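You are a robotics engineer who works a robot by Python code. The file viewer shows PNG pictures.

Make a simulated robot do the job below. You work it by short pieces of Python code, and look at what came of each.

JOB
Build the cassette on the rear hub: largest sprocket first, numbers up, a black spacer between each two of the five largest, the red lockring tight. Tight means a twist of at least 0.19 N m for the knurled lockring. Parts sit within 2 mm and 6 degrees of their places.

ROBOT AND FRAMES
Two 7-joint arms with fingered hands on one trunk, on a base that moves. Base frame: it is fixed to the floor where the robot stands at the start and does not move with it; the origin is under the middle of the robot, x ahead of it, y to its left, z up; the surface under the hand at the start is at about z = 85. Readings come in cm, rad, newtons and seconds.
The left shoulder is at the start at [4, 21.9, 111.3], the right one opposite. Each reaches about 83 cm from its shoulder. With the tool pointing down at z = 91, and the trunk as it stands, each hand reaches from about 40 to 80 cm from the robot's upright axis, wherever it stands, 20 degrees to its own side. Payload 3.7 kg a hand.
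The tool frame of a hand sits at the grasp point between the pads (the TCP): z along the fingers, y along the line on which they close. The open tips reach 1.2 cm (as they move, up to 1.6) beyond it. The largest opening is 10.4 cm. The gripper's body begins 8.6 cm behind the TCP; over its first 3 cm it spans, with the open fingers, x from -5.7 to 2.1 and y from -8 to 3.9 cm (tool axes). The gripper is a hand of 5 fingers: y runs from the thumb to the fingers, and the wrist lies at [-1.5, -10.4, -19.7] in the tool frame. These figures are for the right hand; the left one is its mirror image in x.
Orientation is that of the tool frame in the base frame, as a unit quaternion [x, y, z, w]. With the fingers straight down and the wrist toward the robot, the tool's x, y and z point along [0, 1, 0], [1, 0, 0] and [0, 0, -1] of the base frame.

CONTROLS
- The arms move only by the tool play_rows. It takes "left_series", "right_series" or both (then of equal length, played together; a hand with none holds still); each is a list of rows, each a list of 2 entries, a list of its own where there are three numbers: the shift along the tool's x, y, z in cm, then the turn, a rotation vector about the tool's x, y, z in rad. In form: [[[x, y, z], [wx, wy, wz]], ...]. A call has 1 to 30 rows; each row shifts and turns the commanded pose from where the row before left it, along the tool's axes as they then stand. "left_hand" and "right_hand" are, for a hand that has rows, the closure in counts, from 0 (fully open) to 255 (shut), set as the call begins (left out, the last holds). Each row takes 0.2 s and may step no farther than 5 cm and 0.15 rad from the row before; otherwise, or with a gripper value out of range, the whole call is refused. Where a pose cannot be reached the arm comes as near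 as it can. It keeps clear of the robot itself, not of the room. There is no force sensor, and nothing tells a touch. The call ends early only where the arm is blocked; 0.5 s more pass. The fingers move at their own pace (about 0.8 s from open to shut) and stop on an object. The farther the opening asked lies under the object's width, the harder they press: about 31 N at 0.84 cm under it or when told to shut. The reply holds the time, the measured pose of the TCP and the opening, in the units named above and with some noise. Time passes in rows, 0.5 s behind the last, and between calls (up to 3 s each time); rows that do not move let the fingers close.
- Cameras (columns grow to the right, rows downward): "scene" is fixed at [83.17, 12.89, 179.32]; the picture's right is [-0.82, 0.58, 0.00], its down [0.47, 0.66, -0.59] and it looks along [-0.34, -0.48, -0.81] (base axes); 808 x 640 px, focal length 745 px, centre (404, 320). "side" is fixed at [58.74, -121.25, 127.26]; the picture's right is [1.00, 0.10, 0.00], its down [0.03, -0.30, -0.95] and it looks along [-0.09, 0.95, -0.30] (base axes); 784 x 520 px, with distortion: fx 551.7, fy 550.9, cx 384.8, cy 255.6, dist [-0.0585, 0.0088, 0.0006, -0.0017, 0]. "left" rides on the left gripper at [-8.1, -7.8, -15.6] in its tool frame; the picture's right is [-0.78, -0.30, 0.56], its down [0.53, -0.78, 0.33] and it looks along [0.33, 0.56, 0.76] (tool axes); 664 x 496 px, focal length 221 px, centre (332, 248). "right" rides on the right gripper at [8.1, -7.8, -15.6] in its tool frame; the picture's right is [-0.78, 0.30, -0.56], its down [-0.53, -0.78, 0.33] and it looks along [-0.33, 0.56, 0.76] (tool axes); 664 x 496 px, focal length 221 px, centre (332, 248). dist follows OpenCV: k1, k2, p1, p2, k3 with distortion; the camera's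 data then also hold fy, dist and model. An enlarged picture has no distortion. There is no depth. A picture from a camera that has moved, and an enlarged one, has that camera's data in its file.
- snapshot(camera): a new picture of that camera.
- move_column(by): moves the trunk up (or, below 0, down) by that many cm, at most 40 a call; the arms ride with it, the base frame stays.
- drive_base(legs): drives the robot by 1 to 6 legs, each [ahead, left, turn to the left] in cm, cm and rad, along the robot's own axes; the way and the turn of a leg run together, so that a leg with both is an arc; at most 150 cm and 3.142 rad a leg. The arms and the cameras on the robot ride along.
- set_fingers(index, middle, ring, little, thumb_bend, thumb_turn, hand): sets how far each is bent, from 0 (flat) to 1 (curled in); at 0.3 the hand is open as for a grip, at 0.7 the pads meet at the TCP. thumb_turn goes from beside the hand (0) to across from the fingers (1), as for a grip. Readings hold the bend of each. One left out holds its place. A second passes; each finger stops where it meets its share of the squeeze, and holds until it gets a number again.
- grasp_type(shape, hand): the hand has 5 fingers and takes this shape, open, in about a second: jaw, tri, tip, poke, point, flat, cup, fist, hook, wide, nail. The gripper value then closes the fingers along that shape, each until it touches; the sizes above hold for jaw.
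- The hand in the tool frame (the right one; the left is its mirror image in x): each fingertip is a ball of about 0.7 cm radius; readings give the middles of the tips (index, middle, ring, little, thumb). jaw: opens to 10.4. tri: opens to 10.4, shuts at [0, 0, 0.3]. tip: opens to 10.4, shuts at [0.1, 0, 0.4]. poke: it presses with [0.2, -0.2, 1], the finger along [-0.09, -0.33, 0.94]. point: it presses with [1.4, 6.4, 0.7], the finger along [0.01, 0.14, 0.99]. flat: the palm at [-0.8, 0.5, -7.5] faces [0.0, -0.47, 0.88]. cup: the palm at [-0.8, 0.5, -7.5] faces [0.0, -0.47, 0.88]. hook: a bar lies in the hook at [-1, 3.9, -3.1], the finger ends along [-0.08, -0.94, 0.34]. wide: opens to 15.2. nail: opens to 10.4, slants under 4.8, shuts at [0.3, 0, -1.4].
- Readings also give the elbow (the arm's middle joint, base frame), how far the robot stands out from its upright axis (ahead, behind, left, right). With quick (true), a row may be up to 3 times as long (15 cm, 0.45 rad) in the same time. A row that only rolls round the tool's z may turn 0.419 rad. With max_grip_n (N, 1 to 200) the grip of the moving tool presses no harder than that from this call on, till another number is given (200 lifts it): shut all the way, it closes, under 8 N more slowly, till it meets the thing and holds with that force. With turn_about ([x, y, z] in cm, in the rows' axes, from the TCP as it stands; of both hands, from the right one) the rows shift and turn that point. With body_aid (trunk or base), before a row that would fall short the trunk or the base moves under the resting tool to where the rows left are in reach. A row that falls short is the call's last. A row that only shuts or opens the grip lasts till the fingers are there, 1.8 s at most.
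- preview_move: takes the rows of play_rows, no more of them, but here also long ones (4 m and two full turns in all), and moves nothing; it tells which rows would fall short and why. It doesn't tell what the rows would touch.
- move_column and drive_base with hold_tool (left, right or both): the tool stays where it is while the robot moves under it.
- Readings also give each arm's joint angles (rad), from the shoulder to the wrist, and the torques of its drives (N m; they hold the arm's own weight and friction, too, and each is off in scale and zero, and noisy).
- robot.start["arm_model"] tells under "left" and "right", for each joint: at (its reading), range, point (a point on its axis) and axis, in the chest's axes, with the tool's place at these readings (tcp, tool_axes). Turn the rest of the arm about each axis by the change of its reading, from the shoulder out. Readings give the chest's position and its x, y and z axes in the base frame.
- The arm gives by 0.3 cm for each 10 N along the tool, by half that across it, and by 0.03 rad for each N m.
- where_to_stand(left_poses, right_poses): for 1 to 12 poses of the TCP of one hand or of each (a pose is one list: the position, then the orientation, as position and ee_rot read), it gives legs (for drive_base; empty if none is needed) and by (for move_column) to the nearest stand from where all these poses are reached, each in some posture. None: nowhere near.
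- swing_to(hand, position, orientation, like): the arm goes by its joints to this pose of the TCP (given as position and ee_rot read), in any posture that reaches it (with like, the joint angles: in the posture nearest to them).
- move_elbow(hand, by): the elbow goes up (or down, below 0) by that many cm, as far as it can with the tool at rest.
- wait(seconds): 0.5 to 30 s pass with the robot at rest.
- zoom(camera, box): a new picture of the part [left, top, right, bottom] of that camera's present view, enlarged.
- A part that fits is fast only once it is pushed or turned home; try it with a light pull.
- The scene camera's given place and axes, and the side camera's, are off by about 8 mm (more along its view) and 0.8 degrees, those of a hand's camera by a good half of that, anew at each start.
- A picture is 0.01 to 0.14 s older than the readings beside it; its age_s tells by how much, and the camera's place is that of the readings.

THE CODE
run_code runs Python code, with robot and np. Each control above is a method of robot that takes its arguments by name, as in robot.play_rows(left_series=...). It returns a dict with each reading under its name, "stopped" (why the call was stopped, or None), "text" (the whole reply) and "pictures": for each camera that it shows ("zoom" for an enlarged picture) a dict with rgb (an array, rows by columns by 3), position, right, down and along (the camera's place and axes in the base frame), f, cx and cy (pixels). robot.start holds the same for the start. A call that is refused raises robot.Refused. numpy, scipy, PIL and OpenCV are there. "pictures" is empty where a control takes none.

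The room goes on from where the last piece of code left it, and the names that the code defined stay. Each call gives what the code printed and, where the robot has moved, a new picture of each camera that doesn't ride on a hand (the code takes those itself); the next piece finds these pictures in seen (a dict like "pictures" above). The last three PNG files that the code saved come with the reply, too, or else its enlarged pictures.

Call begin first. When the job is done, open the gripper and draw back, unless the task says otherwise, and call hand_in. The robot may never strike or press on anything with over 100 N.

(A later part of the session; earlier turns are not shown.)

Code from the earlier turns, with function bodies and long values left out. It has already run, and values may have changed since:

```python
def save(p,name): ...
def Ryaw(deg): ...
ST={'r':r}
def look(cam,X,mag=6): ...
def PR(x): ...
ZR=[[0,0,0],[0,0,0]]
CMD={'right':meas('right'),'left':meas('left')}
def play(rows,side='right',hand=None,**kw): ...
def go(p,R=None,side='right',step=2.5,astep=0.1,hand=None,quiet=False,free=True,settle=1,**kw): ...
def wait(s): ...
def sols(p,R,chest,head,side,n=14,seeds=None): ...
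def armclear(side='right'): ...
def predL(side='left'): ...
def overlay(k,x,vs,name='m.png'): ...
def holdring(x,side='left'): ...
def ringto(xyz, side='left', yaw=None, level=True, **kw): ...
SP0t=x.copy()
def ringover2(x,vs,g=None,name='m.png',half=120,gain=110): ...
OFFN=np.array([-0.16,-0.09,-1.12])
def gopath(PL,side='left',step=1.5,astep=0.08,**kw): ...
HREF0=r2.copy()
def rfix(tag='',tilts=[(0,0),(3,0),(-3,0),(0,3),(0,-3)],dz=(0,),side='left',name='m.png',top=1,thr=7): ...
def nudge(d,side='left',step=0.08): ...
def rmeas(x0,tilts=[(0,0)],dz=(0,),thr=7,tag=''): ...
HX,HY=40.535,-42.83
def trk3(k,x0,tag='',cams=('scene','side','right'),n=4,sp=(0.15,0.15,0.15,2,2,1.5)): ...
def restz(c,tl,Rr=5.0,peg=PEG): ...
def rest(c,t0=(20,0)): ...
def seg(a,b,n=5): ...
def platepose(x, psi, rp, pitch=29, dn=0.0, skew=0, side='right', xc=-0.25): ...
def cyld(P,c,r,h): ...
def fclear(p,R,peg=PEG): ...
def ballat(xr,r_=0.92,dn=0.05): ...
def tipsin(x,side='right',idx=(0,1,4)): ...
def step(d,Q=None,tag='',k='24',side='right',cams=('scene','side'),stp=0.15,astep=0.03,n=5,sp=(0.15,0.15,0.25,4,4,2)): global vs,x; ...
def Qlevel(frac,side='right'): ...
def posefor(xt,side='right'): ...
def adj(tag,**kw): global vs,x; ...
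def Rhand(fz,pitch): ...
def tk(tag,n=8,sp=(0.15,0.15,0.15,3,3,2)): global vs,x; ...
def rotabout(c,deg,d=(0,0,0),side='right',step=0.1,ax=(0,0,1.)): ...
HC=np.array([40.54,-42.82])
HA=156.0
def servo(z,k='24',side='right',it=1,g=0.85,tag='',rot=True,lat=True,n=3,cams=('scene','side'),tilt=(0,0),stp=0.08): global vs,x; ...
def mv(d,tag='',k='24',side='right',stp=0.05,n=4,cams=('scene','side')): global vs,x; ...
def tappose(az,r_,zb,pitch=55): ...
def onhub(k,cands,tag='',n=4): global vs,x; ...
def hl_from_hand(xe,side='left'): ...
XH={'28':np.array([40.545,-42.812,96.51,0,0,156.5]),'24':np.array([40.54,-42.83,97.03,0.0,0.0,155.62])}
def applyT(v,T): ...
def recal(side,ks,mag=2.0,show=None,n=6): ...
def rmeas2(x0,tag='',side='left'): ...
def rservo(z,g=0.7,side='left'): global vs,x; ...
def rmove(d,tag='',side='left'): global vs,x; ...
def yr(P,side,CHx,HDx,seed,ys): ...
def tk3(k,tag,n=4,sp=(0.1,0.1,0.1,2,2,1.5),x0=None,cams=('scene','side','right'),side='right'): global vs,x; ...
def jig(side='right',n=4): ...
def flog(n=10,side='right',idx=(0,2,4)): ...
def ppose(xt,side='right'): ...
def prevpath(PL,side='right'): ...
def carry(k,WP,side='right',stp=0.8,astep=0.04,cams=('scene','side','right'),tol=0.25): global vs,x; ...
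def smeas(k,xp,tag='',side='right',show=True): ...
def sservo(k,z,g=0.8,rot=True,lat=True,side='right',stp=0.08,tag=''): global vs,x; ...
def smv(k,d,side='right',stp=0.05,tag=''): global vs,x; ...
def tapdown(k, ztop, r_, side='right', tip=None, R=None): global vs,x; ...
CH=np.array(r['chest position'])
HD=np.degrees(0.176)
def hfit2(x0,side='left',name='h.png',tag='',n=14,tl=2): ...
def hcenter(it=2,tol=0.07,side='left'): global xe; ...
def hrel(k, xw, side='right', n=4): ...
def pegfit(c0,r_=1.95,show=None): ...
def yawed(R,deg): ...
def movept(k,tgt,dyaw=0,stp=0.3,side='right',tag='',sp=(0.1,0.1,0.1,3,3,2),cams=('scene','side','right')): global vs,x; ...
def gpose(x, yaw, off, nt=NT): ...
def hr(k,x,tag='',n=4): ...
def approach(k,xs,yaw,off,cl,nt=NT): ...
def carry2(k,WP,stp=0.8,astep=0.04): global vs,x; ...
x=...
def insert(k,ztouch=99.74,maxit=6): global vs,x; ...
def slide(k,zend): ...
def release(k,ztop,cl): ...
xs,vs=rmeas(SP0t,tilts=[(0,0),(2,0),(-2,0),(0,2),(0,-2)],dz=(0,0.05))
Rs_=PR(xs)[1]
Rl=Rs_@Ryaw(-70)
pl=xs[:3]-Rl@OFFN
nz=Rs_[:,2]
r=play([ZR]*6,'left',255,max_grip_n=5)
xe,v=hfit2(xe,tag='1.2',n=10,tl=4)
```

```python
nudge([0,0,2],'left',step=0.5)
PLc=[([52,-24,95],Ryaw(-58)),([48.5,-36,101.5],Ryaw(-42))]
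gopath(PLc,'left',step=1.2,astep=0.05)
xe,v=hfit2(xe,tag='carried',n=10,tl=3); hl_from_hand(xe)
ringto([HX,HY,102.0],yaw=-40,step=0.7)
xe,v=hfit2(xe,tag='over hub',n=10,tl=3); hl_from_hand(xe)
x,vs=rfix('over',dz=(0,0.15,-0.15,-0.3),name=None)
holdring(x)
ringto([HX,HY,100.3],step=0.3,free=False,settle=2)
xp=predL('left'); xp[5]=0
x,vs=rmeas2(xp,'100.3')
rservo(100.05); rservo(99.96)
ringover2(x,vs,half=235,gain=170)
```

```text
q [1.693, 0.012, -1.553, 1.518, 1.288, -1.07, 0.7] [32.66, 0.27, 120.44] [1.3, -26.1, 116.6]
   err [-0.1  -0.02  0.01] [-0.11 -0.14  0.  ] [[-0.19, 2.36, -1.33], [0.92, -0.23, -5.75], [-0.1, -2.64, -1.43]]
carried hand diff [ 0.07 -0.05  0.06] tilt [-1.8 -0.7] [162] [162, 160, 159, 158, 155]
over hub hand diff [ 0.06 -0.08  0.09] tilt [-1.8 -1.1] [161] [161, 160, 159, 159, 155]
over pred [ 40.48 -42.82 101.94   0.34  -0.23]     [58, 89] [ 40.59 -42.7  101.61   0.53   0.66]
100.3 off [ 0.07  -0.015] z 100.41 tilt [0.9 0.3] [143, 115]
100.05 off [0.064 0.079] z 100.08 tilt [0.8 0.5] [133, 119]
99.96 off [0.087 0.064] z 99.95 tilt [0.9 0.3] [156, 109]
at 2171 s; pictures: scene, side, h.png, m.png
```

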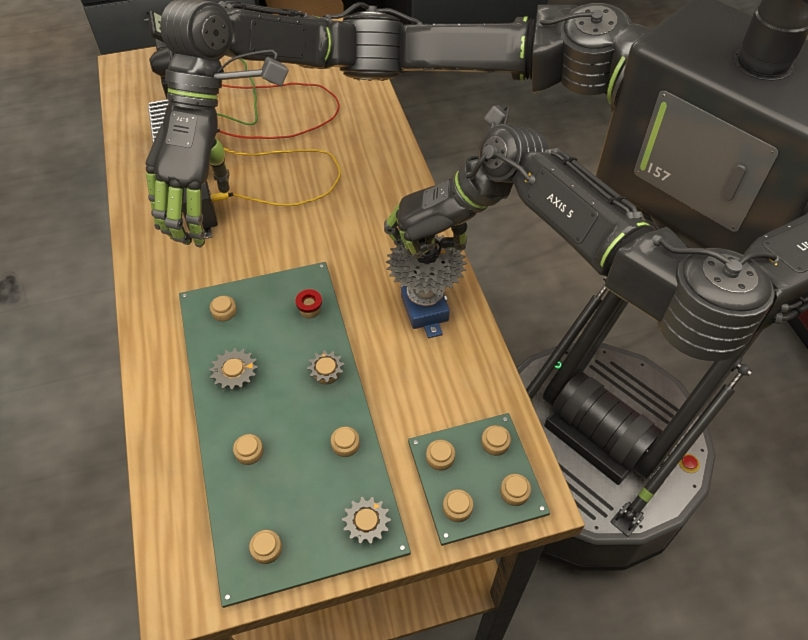

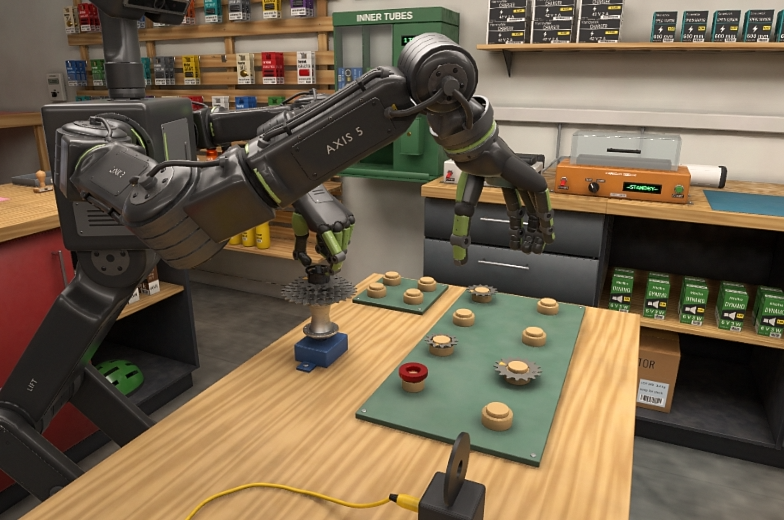

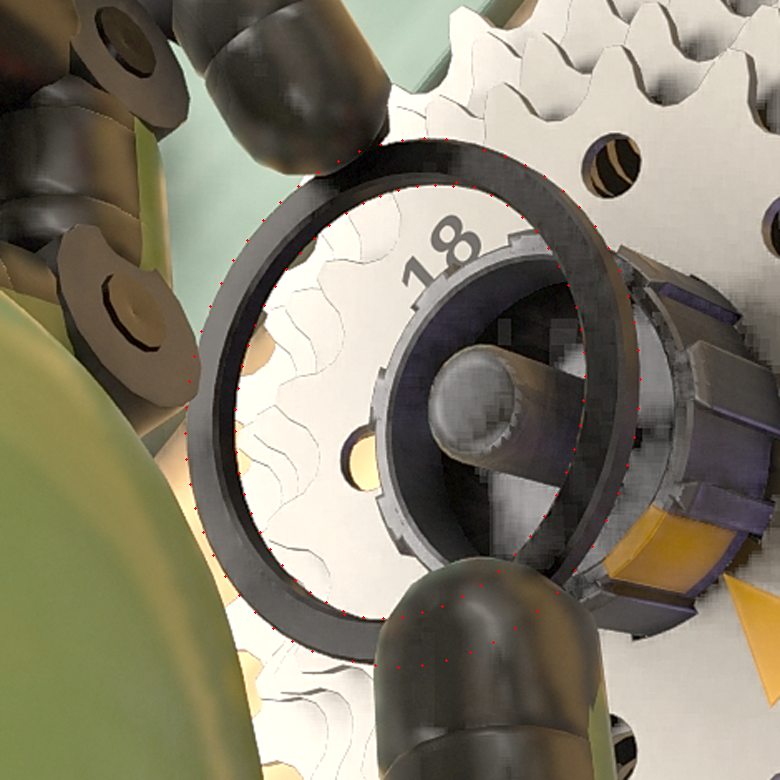

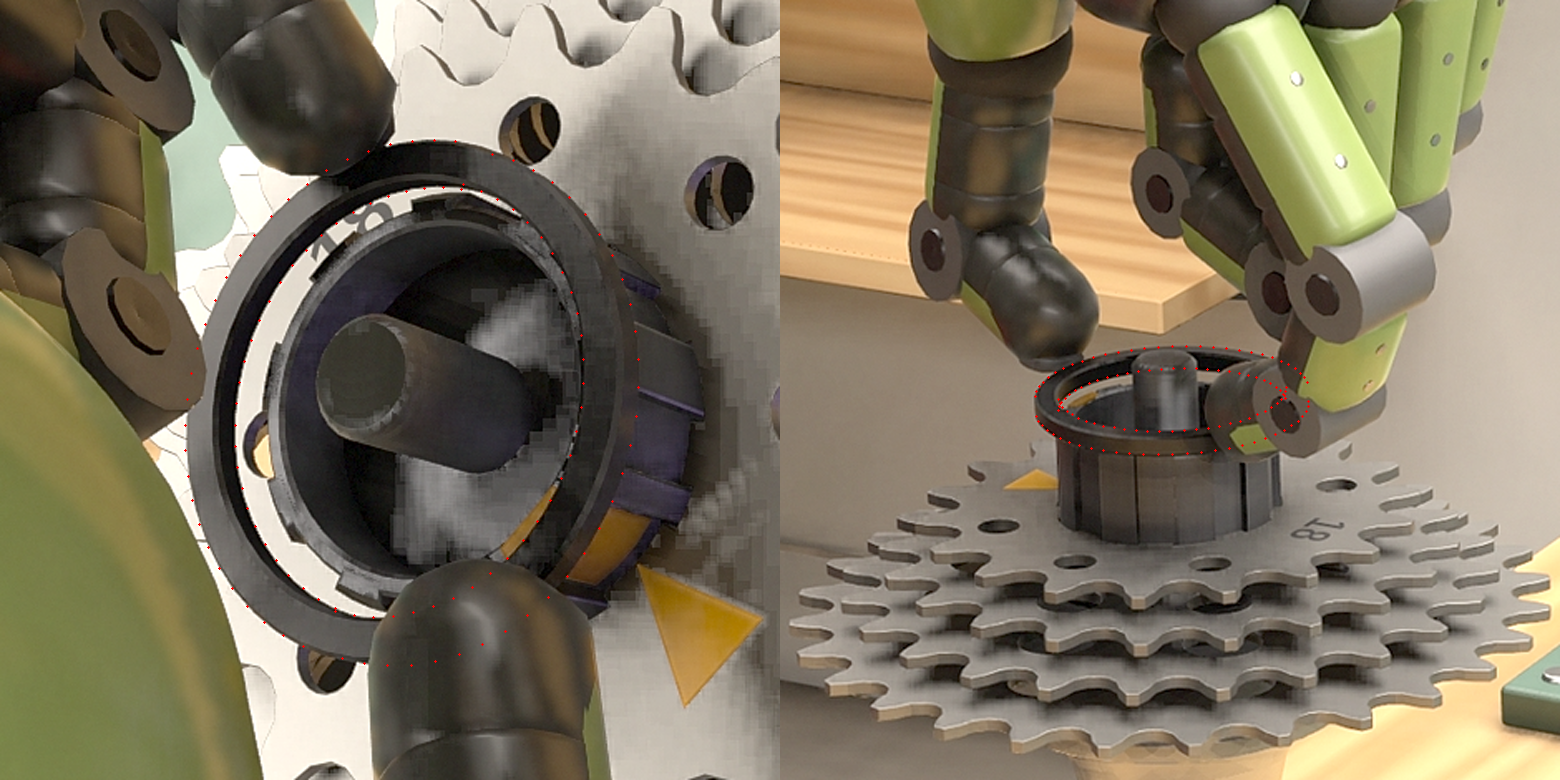

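```python
HX,HY=40.525,-42.81
for i in range(5):
    rservo(99.94,g=0.75)
    if np.hypot(x[0]-HX,x[1]-HY)<0.03: break
rservo(99.76,g=0.5); rservo(99.62,g=0.5)
ringover2(x,vs,half=235,gain=170)
```

```text
99.94 off [-0.038 -0.011] z 99.91 tilt [1.1 0.6] [122, 99]
99.94 off [-0.022  0.003] z 99.91 tilt [1.  0.6] [119, 112]
99.76 off [-0.016 -0.01 ] z 99.82 tilt [-0.4 -0.7] [117, 111]
99.62 off [-0.05  -0.014] z 99.73 tilt [ 1.3 -2.1] [117, 96]
at 2175 s; pictures: scene, side, m.png
```

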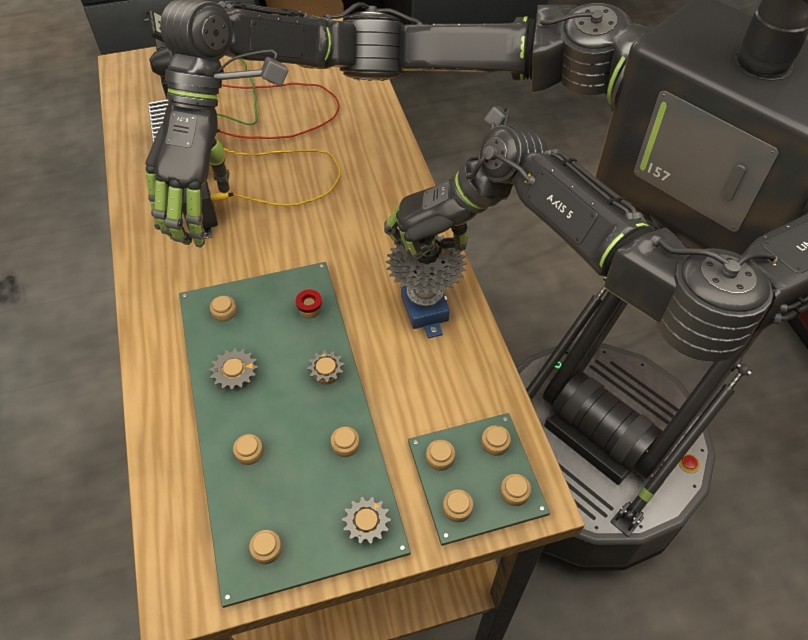

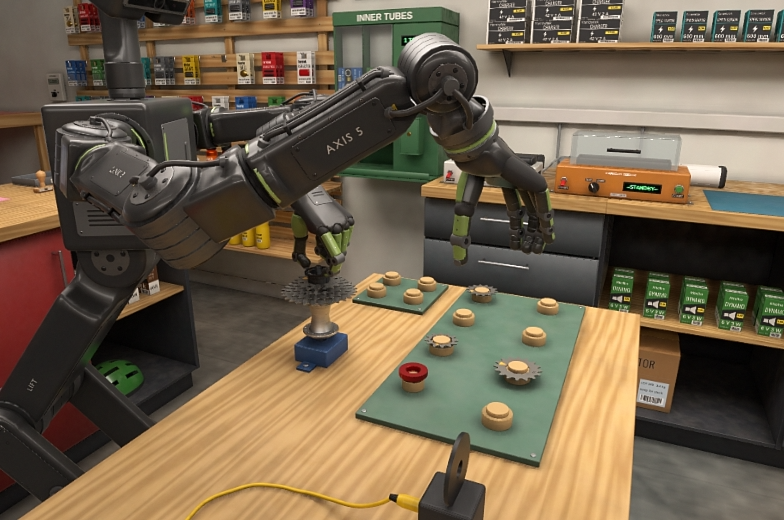

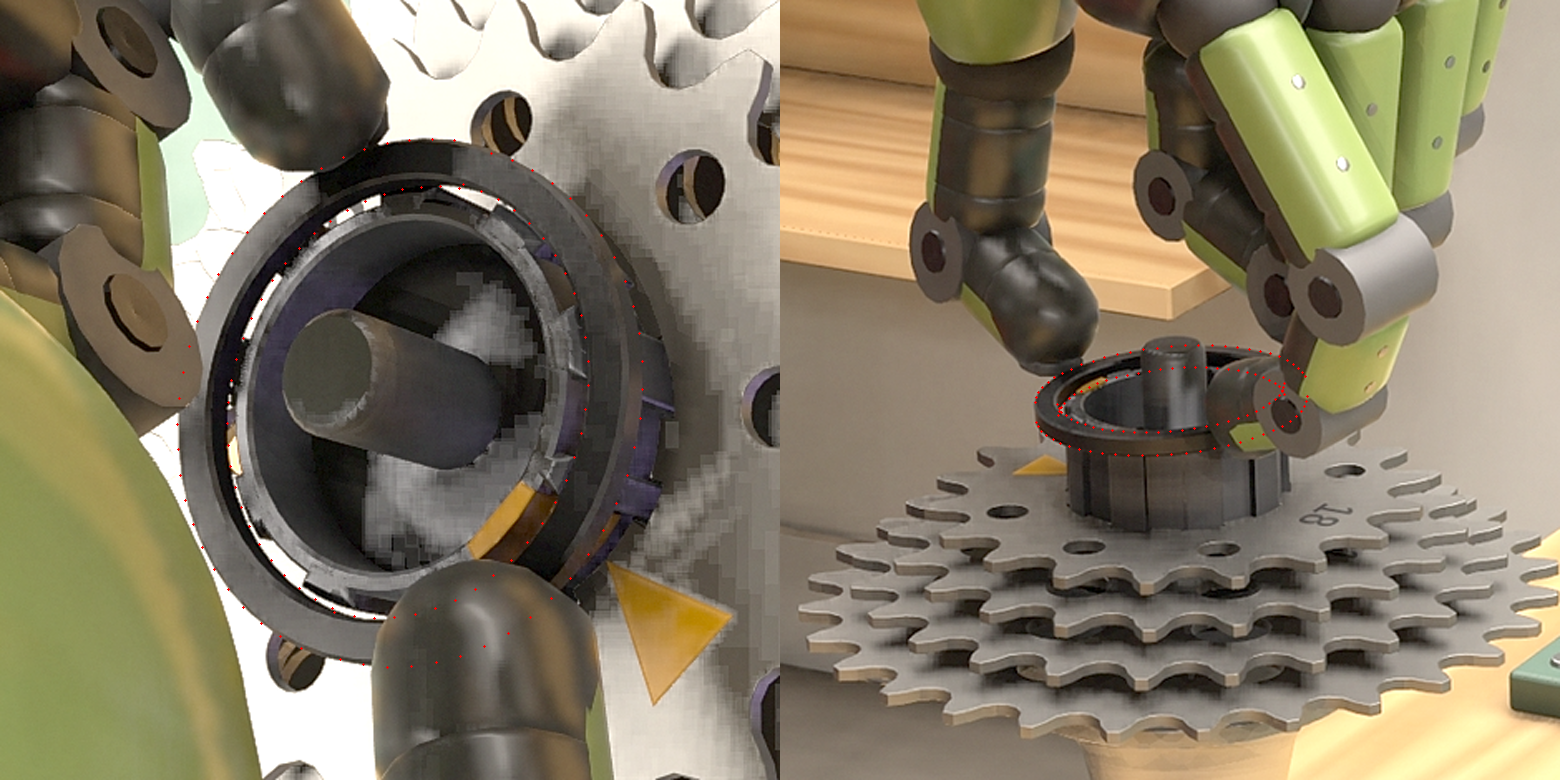

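```python
rmove([0.055,0.02,0],'side')
if x[2]>99.68 and np.hypot(x[0]-HX,x[1]-HY)>0.025: rmove([0.8*(HX-x[0]),0.8*(HY-x[1]),0],'side')
for i in range(5):
    if x[2]<98.95: break
    d=rmove([0,0,-0.15],'down')
    if d>0.11 or np.hypot(*x[3:5])>7: print('stalled'); break
ringover2(x,vs,half=235,gain=170)
```

```text
side off [-0.046 -0.01 ] z 99.73 tilt [ 1.3 -2.1] [114, 105]
side off [-0.008  0.02 ] z 99.65 tilt [-1.1 -0.6] [113, 84]
down off [-0.013  0.017] z 99.56 tilt [-2.6  0.7] [127, 96]
down off [-0.009  0.017] z 99.40 tilt [-1.8 -0.3] [116, 82]
down off [ 0.036 -0.02 ] z 99.22 tilt [-0.5  1.2] [99, 70]
down off [ 0.042 -0.02 ] z 99.12 tilt [-0.9  1.4] [104, 80]
down off [ 0.055 -0.021] z 99.01 tilt [-0.3  1.1] [106, 59]
at 2181 s; pictures: scene, side, m.png
```

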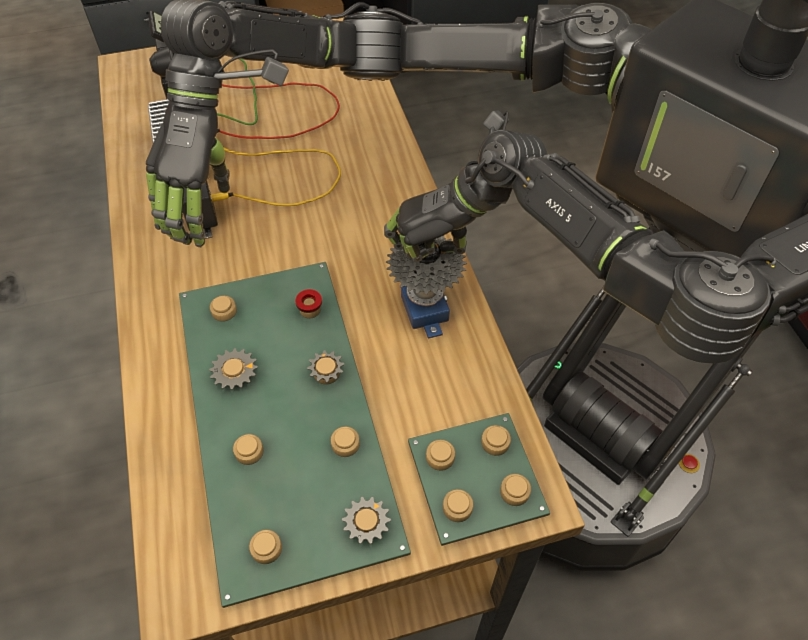

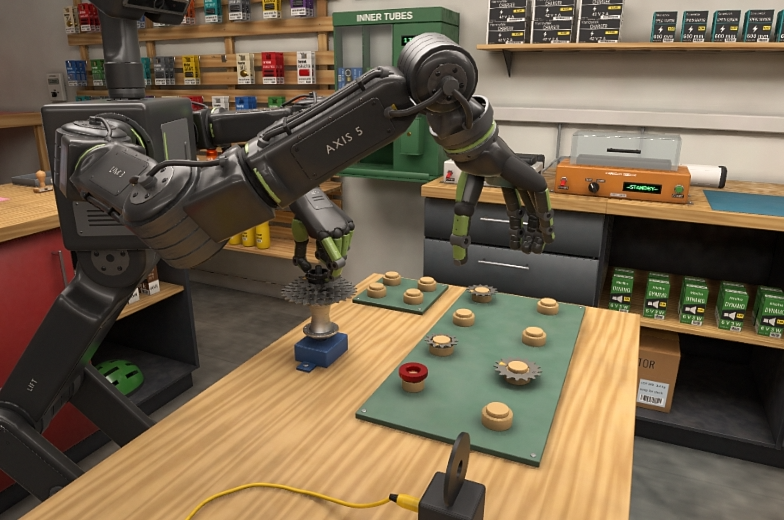

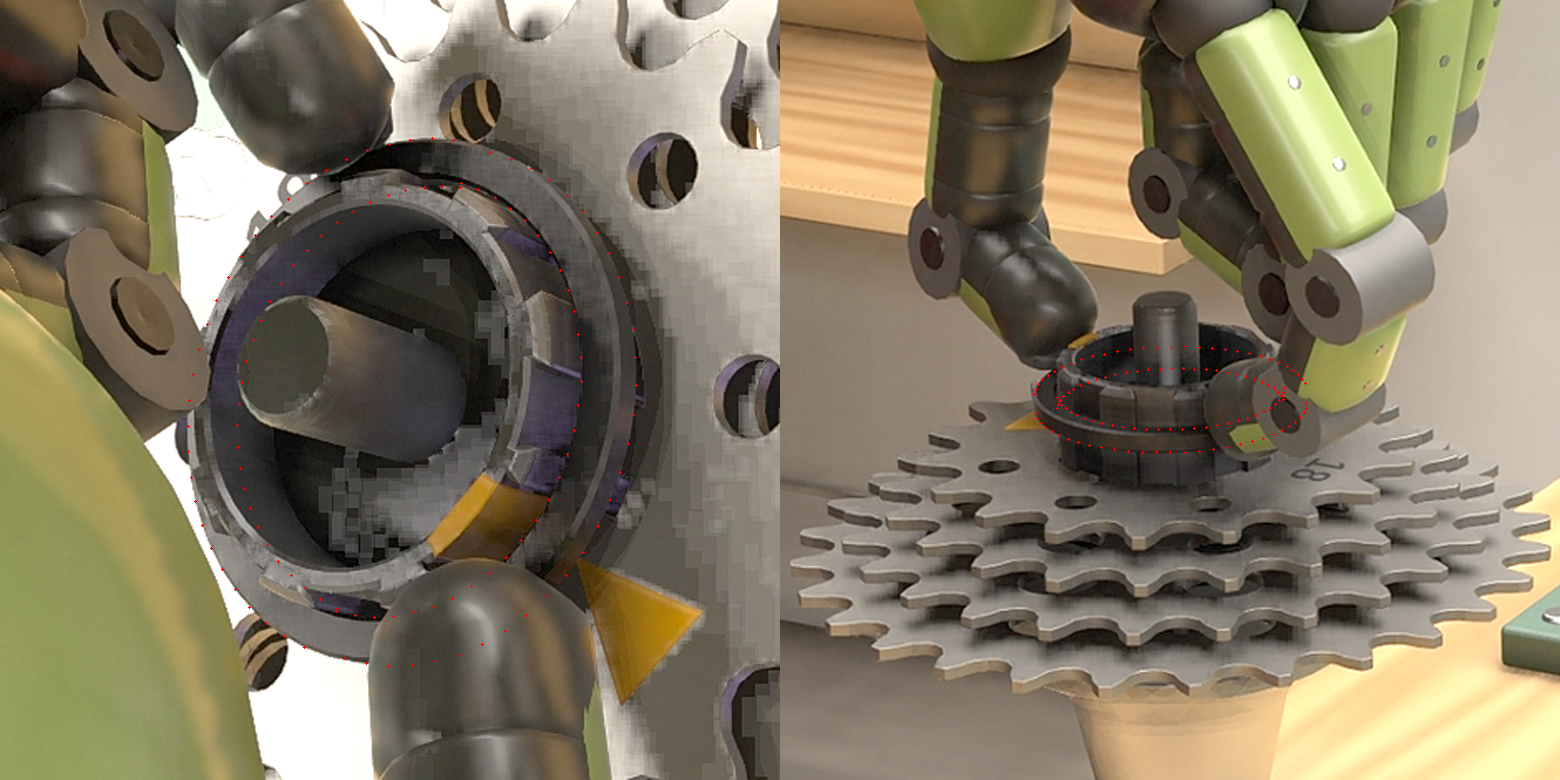

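```python
rmove([-0.03,0.01,-0.1],'down')
r=play([ZR]*4,'left',138); print(r['left_width'])
nudge([0,0,4],'left',step=0.5)
x,vs=rmeas2(np.r_[HX,HY,98.38,0,0,0],'seated')
gopath([([48,-32,106],Ryaw(-42)),([44,-12,111],Ryaw(-20))],'left',step=1.5)
x,vs=rmeas(np.r_[HX,HY,98.38,0,0,0],dz=(0,0.1,-0.1),tag='fixed')
ringover2(x,vs,half=200,gain=170)
x16,_=trk3('16',[70.735,-48.60,87.72,0,0,148.8],'16',cams=('scene','side'))
x14,_=trk3('14',[67.55,-18.44,88.07,0,0,-164.3],'14',cams=('scene','side'))
x12,_=trk3('12',[59.65,-41.03,88.07,0,0,-117.3],'12',cams=('scene','side'))
```

```text
down off [ 0.041 -0.018] z 98.93 tilt [-3.2  2.9] [82, 78]
4.78
seated off [ 0.018 -0.017] z 98.37 tilt [0.4 0.1] [108, 104]
q [1.84, 0.681, -1.408, 2.007, 1.422, -1.342, 0.86] [22.17, 18.69, 124.53] [1.31, -25.82, 117.13]
   err [-0.08 -0.12  0.06] [-0.05  0.07 -0.03] [[-0.07, 3.14, -1.41], [0.91, -0.34, -4.75], [-0.01, -3.18, -1.37]]
fixed off [ 0.008 -0.029] z 98.35 tilt [0.2 0.2] [84, 67]
16 [ 70.73 -48.61  87.71   0.15   0.03 148.72] sc 655
14 [  67.54  -18.44   88.05    0.21    0.03 -164.29] sc 595
12 [  59.64  -41.04   88.04    0.16    0.03 -117.29] sc 595
at 2191 s; pictures: scene, side, m.png
```

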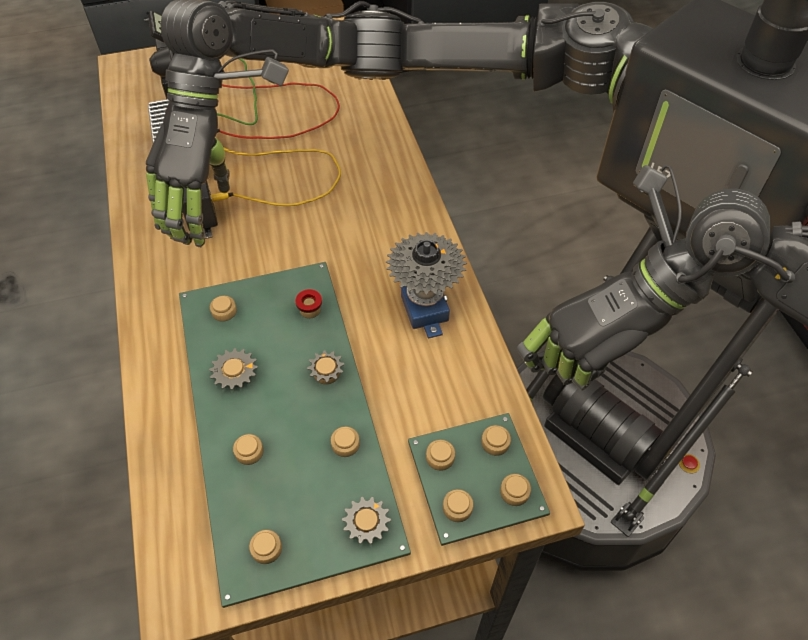

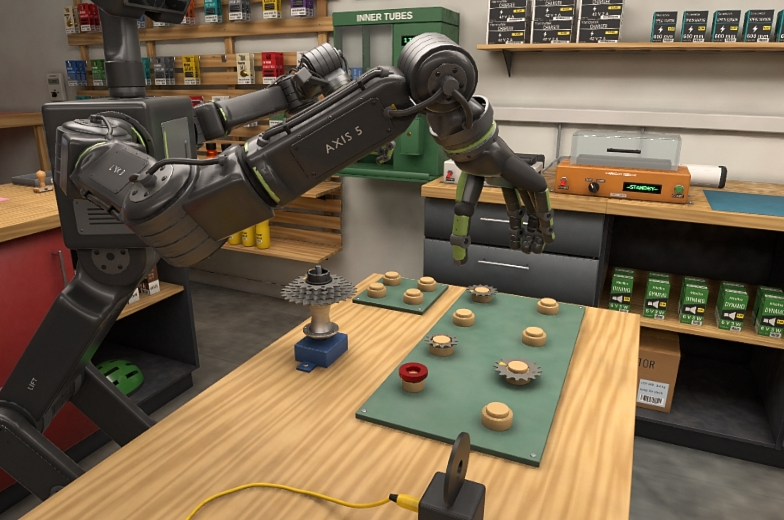

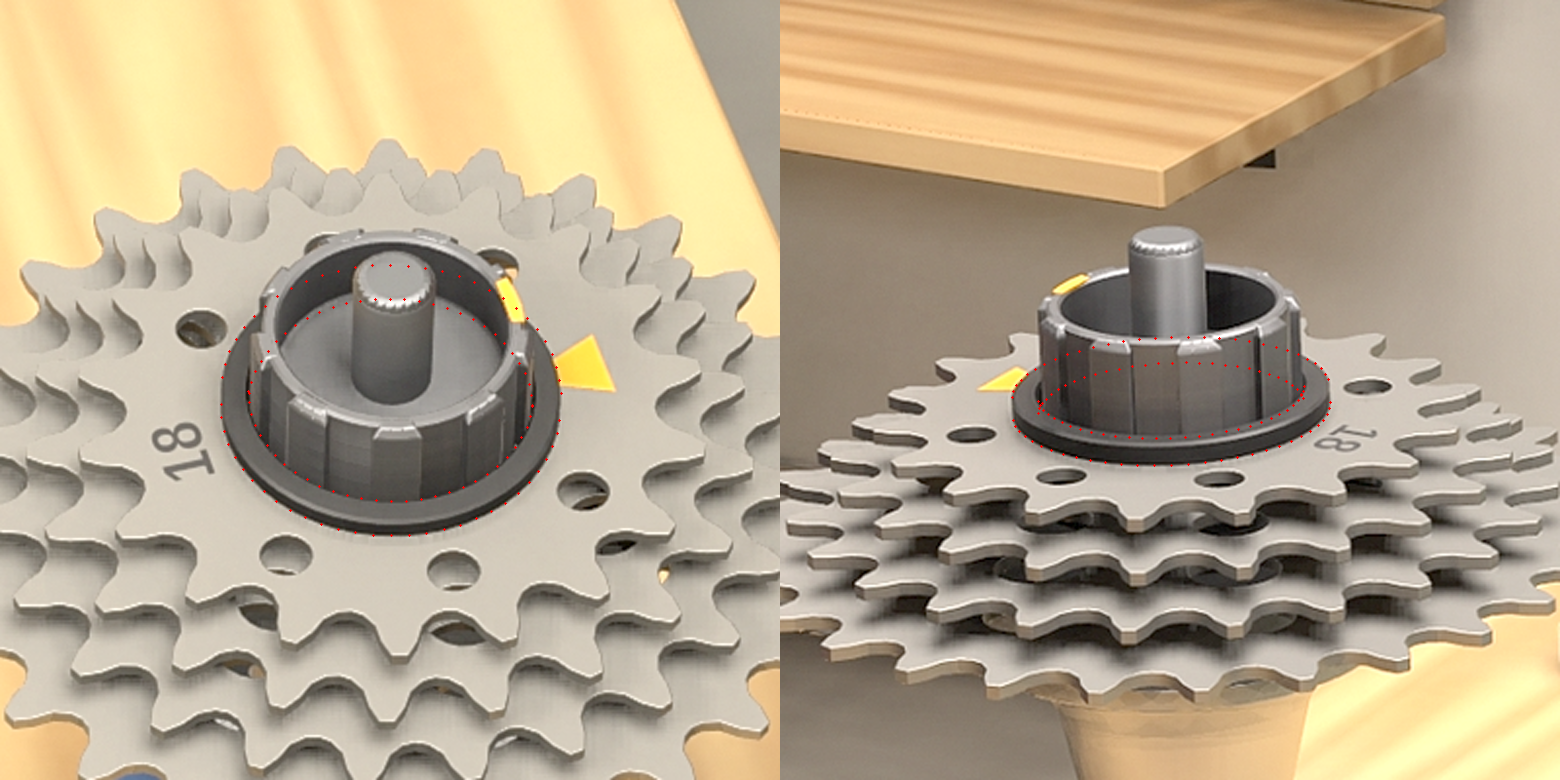

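```python
qh=np.array([0.82,1.75,-0.91,2.08,2.22,-1.15,-1.23]); q0=np.array(ST['r']['right_joint angles'])
def margins(xp,ys,seed):
    o=[]
    for y_ in ys:
        p,R=gpose(xp,y_,(-0.5,-0.08,0.12)); s=sols(p,R,CH,HD,'right',n=0,seeds=[seed]); o.append((y_,round(float(s[0][0]),2) if s else None))
    return o
print('16',margins(x16,(-10,5,20,35,45,50,55,60),q0))
print('14',margins(x14,(-20,0,15,30,45,60,70),q0))
print('12',margins(x12,(0,20,40,60,80,100,120,130),q0))
print('hub',margins([*HC,99],(40,50,60,70,80,90,105,120,135),qh))
pg,Rg=gpose(x16,48,(-0.5,-0.08,0.12)); print(prevpath([(pg+[0,0,8],Rg),(pg,Rg),gpose(x16,10,(-0.5,-0.08,0.12))]))
save(look('scene',x16[:3],4),'m.png')
```

```text
16 [(-10, 0.92), (5, 1.02), (20, 1.02), (35, 0.84), (45, 0.65), (50, 0.53), (55, 0.35), (60, None)]
14 [(-20, 0.43), (0, 0.54), (15, 0.6), (30, 0.61), (45, 0.59), (60, 0.5), (70, None)]
12 [(0, 0.73), (20, 0.8), (40, 0.94), (60, 0.84), (80, 0.61), (100, 0.38), (120, 0.18), (130, 0.1)]
hub [(40, 0.12), (50, 0.19), (60, 0.26), (70, 0.34), (80, 0.41), (90, 0.48), (105, 0.44), (120, 0.27), (135, 0.1)]
every row is in reach
right fingertips at the last pose, as now bent (base frame): [[75.2, -46.7, 87.6], [75.6, -48.3, 87.4], [75.9, -50.0, 87.6], [76.2, -51.6, 88.9], [65.8, -48.9, 87.5]]
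at 2191 s; pictures: scene, side, m.png
```

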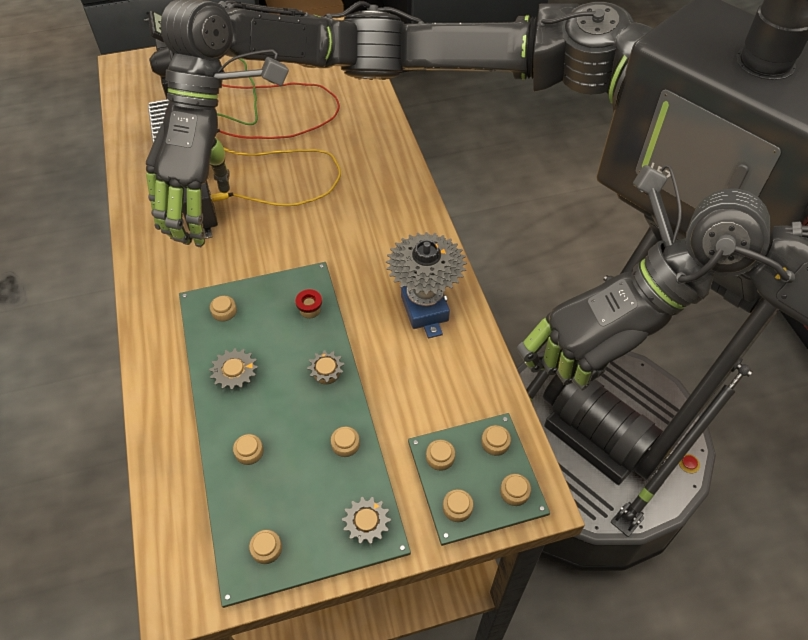

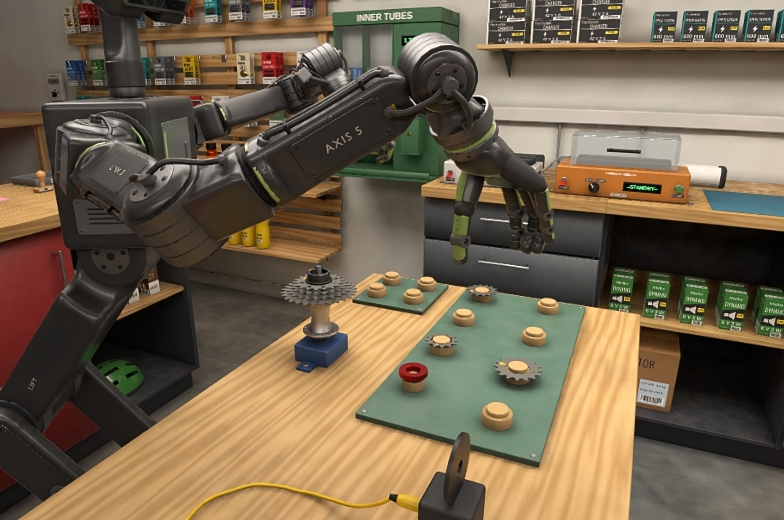

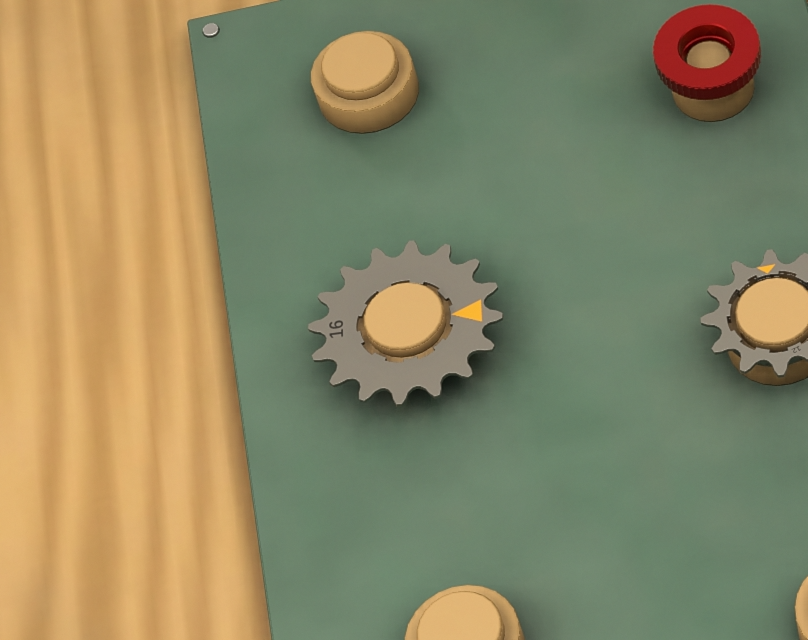

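```python
OFFG=(-0.5,-0.1,0.10)
pg,Rg=gpose(x16,40,OFFG)
gopath([(pg+[0,0,5],Rg)],'right',step=2.0)
approach('16',x16,40,OFFG,74)
r=play([ZR]*8,'right',255,max_grip_n=5); hr('16',x16,'closed')
nudge([0,0,0.25],'right'); x=x16+[0,0,0.25,0,0,0]; hr('16',x,'lift')
for i in range(2):
    wait(3); hr('16',x,'t')
x,vs=trk3('16',x,'held',sp=(0.1,0.1,0.1,2,2,2)); overlay('16',x,vs)
```

```text
q [1.162, 0.688, -0.768, 0.874, 1.405, -1.218, -0.524] [35.45, -61.31, 108.61] [1.33, -25.77, 117.13]
   err [0.06 0.02 0.1 ] [ 0.15 -0.16  0.06] [[0.57, 4.68, 0.42], [-1.09, 4.88, 0.38], [-0.03, -4.9, 0.32]]
    above in hand [-0.91 -0.24  2.  ] n [0.123 0.014] sc 283 | tips n [1.91 1.73 1.87 1.84] r [4.77 4.68 5.1  4.34]
    down in hand [-0.46  0.01 -0.  ] n [0.122 0.014] sc 257 | tips n [-0.14 -0.32 -0.17 -0.21] r [4.51 4.48 4.99 4.53]
    fix in hand [-0.45 -0.1   0.07] n [0.122 0.014] sc 258 | tips n [-0.06 -0.24 -0.1  -0.13] r [4.61 4.6  5.1  4.42]
([19.1, 18.1], [35.17, -60.74, 106.74])
    closed in hand [-0.47 -0.27  0.06] n [0.123 0.014] sc 222 | tips n [-0.1  -0.27 -0.07 -0.16] r [4.14 4.1  4.28 3.78]
    lift in hand [-0.49 -0.26  0.1 ] n [0.096 0.014] sc 248 | tips n [-0.09 -0.21  0.04 -0.13] r [4.13 4.09 4.26 3.8 ]
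    t in hand [-0.49 -0.26  0.1 ] n [0.097 0.014] sc 245 | tips n [-0.09 -0.21  0.04 -0.13] r [4.13 4.09 4.26 3.8 ]
    t in hand [-0.49 -0.26  0.1 ] n [0.097 0.014] sc 245 | tips n [-0.09 -0.21  0.04 -0.13] r [4.13 4.09 4.26 3.79]
held [ 70.67 -48.7   87.94   1.38   1.09 148.33] sc 674
at 2209 s; pictures: scene, side, m.png
```

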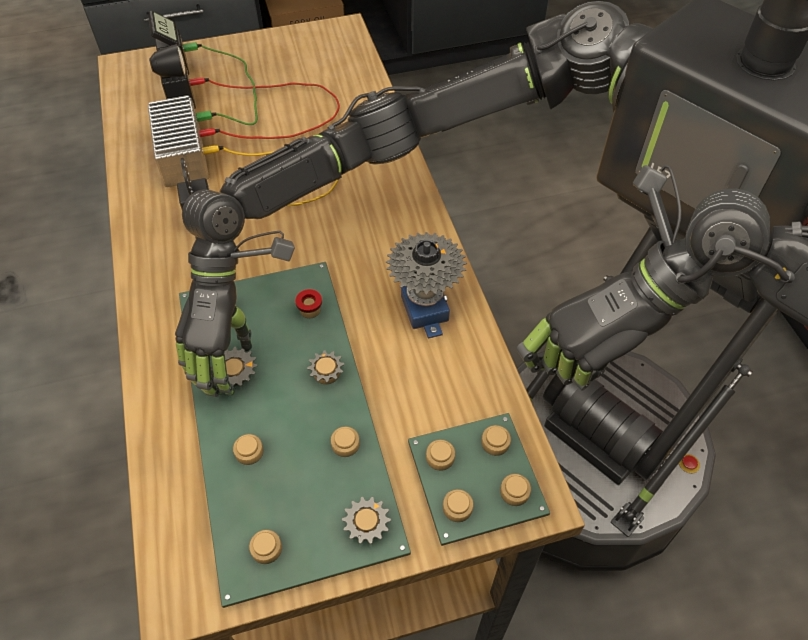

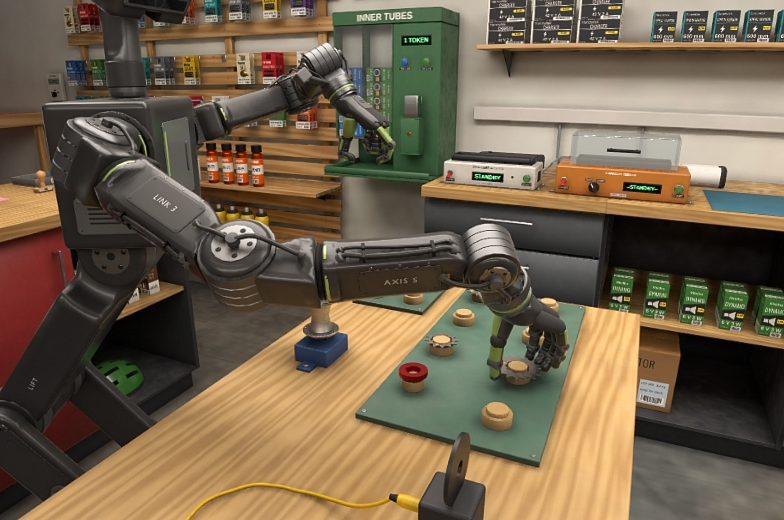

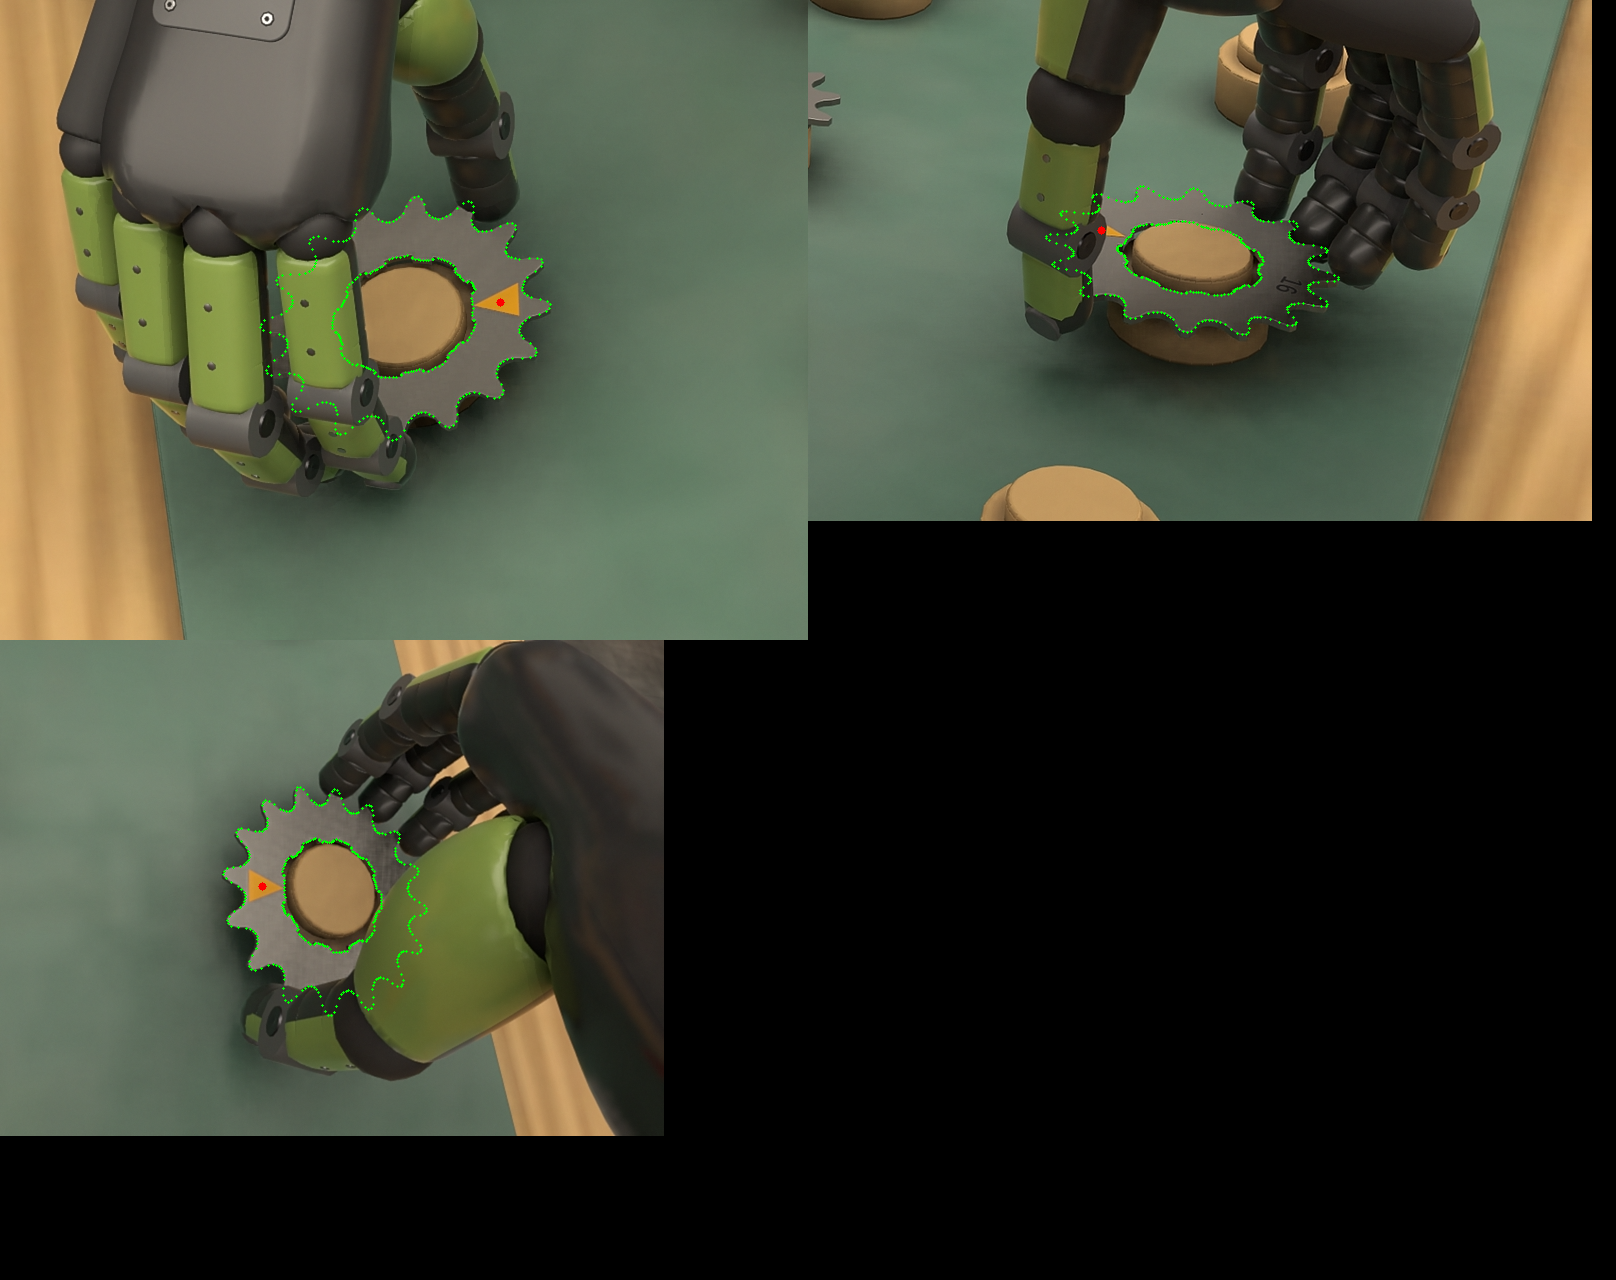

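```python
P16=np.array([70.735,-48.60])
def turnonpeg(k,Pc,dyaw,ztop,cl,nst=2):
    global x,vs
    for i in range(nst):
        movept(k,[*Pc,ztop+0.25],dyaw/nst,stp=0.3,tag='turn'); print(armclear())
    movept(k,[*Pc,ztop+0.04],0,stp=0.1,tag='down')
    r=play([ZR]*4,'right',cl,max_grip_n=200); nudge([0,0,2.0],'right',step=0.5)
    x,vs=trk3(k,np.r_[Pc,ztop,0,0,x[5]],'on peg',sp=(0.1,0.1,0.05,2,2,2),n=6); return x.copy()
x16=turnonpeg('16',P16,-42,87.72,74)
approach('16',x16,42,OFFG,74)
r=play([ZR]*8,'right',255,max_grip_n=5); hr('16',x16,'closed')
nudge([0,0,0.3],'right'); x=x16+[0,0,0.3,0,0,0]; hr('16',x,'lift')
for i in range(2):
    wait(3); hr('16',x,'t')
x,vs=trk3('16',x,'held',sp=(0.1,0.1,0.1,2,2,2)); overlay('16',x,vs)
```

```text
turn [ 70.63 -48.66  87.91   1.99   1.12 126.95] sc 674
([21.9, 18.7], [33.36, -63.03, 106.22])
turn [ 70.65 -48.68  88.07   1.9    0.57 105.87] sc 740
([21.9, 16.8], [33.2, -63.17, 105.25])
down [ 70.84 -48.57  87.74   0.67   0.59 105.97] sc 695
on peg [ 70.81 -48.57  87.71   0.12   0.01 105.98] sc 685
    above in hand [-0.87 -0.15  2.09] n [0.126 0.007] sc 294 | tips n [2.01 1.84 1.84 1.95] r [4.75 4.54 5.1  4.44]
    down in hand [-0.5  -0.07  0.15] n [0.126 0.01 ] sc 259 | tips n [ 0.05 -0.13 -0.12 -0.05] r [4.65 4.48 5.09 4.49]
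    fix in hand [-0.55 -0.09  0.07] n [0.125 0.009] sc 258 | tips n [-0.02 -0.2  -0.19 -0.11] r [4.69 4.5  5.09 4.47]
([18.9, 18.0], [35.84, -59.99, 106.56])
    closed in hand [-0.58 -0.33  0.06] n [0.123 0.009] sc 217 | tips n [-0.11 -0.29 -0.23 -0.16] r [4.06 4.13 4.24 3.91]
    lift in hand [-0.6  -0.33  0.09] n [0.116 0.01 ] sc 242 | tips n [-0.08 -0.25 -0.18 -0.13] r [4.06 4.12 4.23 3.92]
    t in hand [-0.62 -0.36  0.07] n [0.123 0.009] sc 248 | tips n [-0.1  -0.28 -0.22 -0.15] r [4.1  4.15 4.24 3.89]
    t in hand [-0.59 -0.35  0.08] n [0.122 0.008] sc 245 | tips n [-0.09 -0.27 -0.16 -0.01] r [4.08 4.15 4.16 3.93]
held [ 70.72 -48.74  87.98   0.34   0.09 105.96] sc 489
at 2237 s; pictures: scene, side, m.png
```

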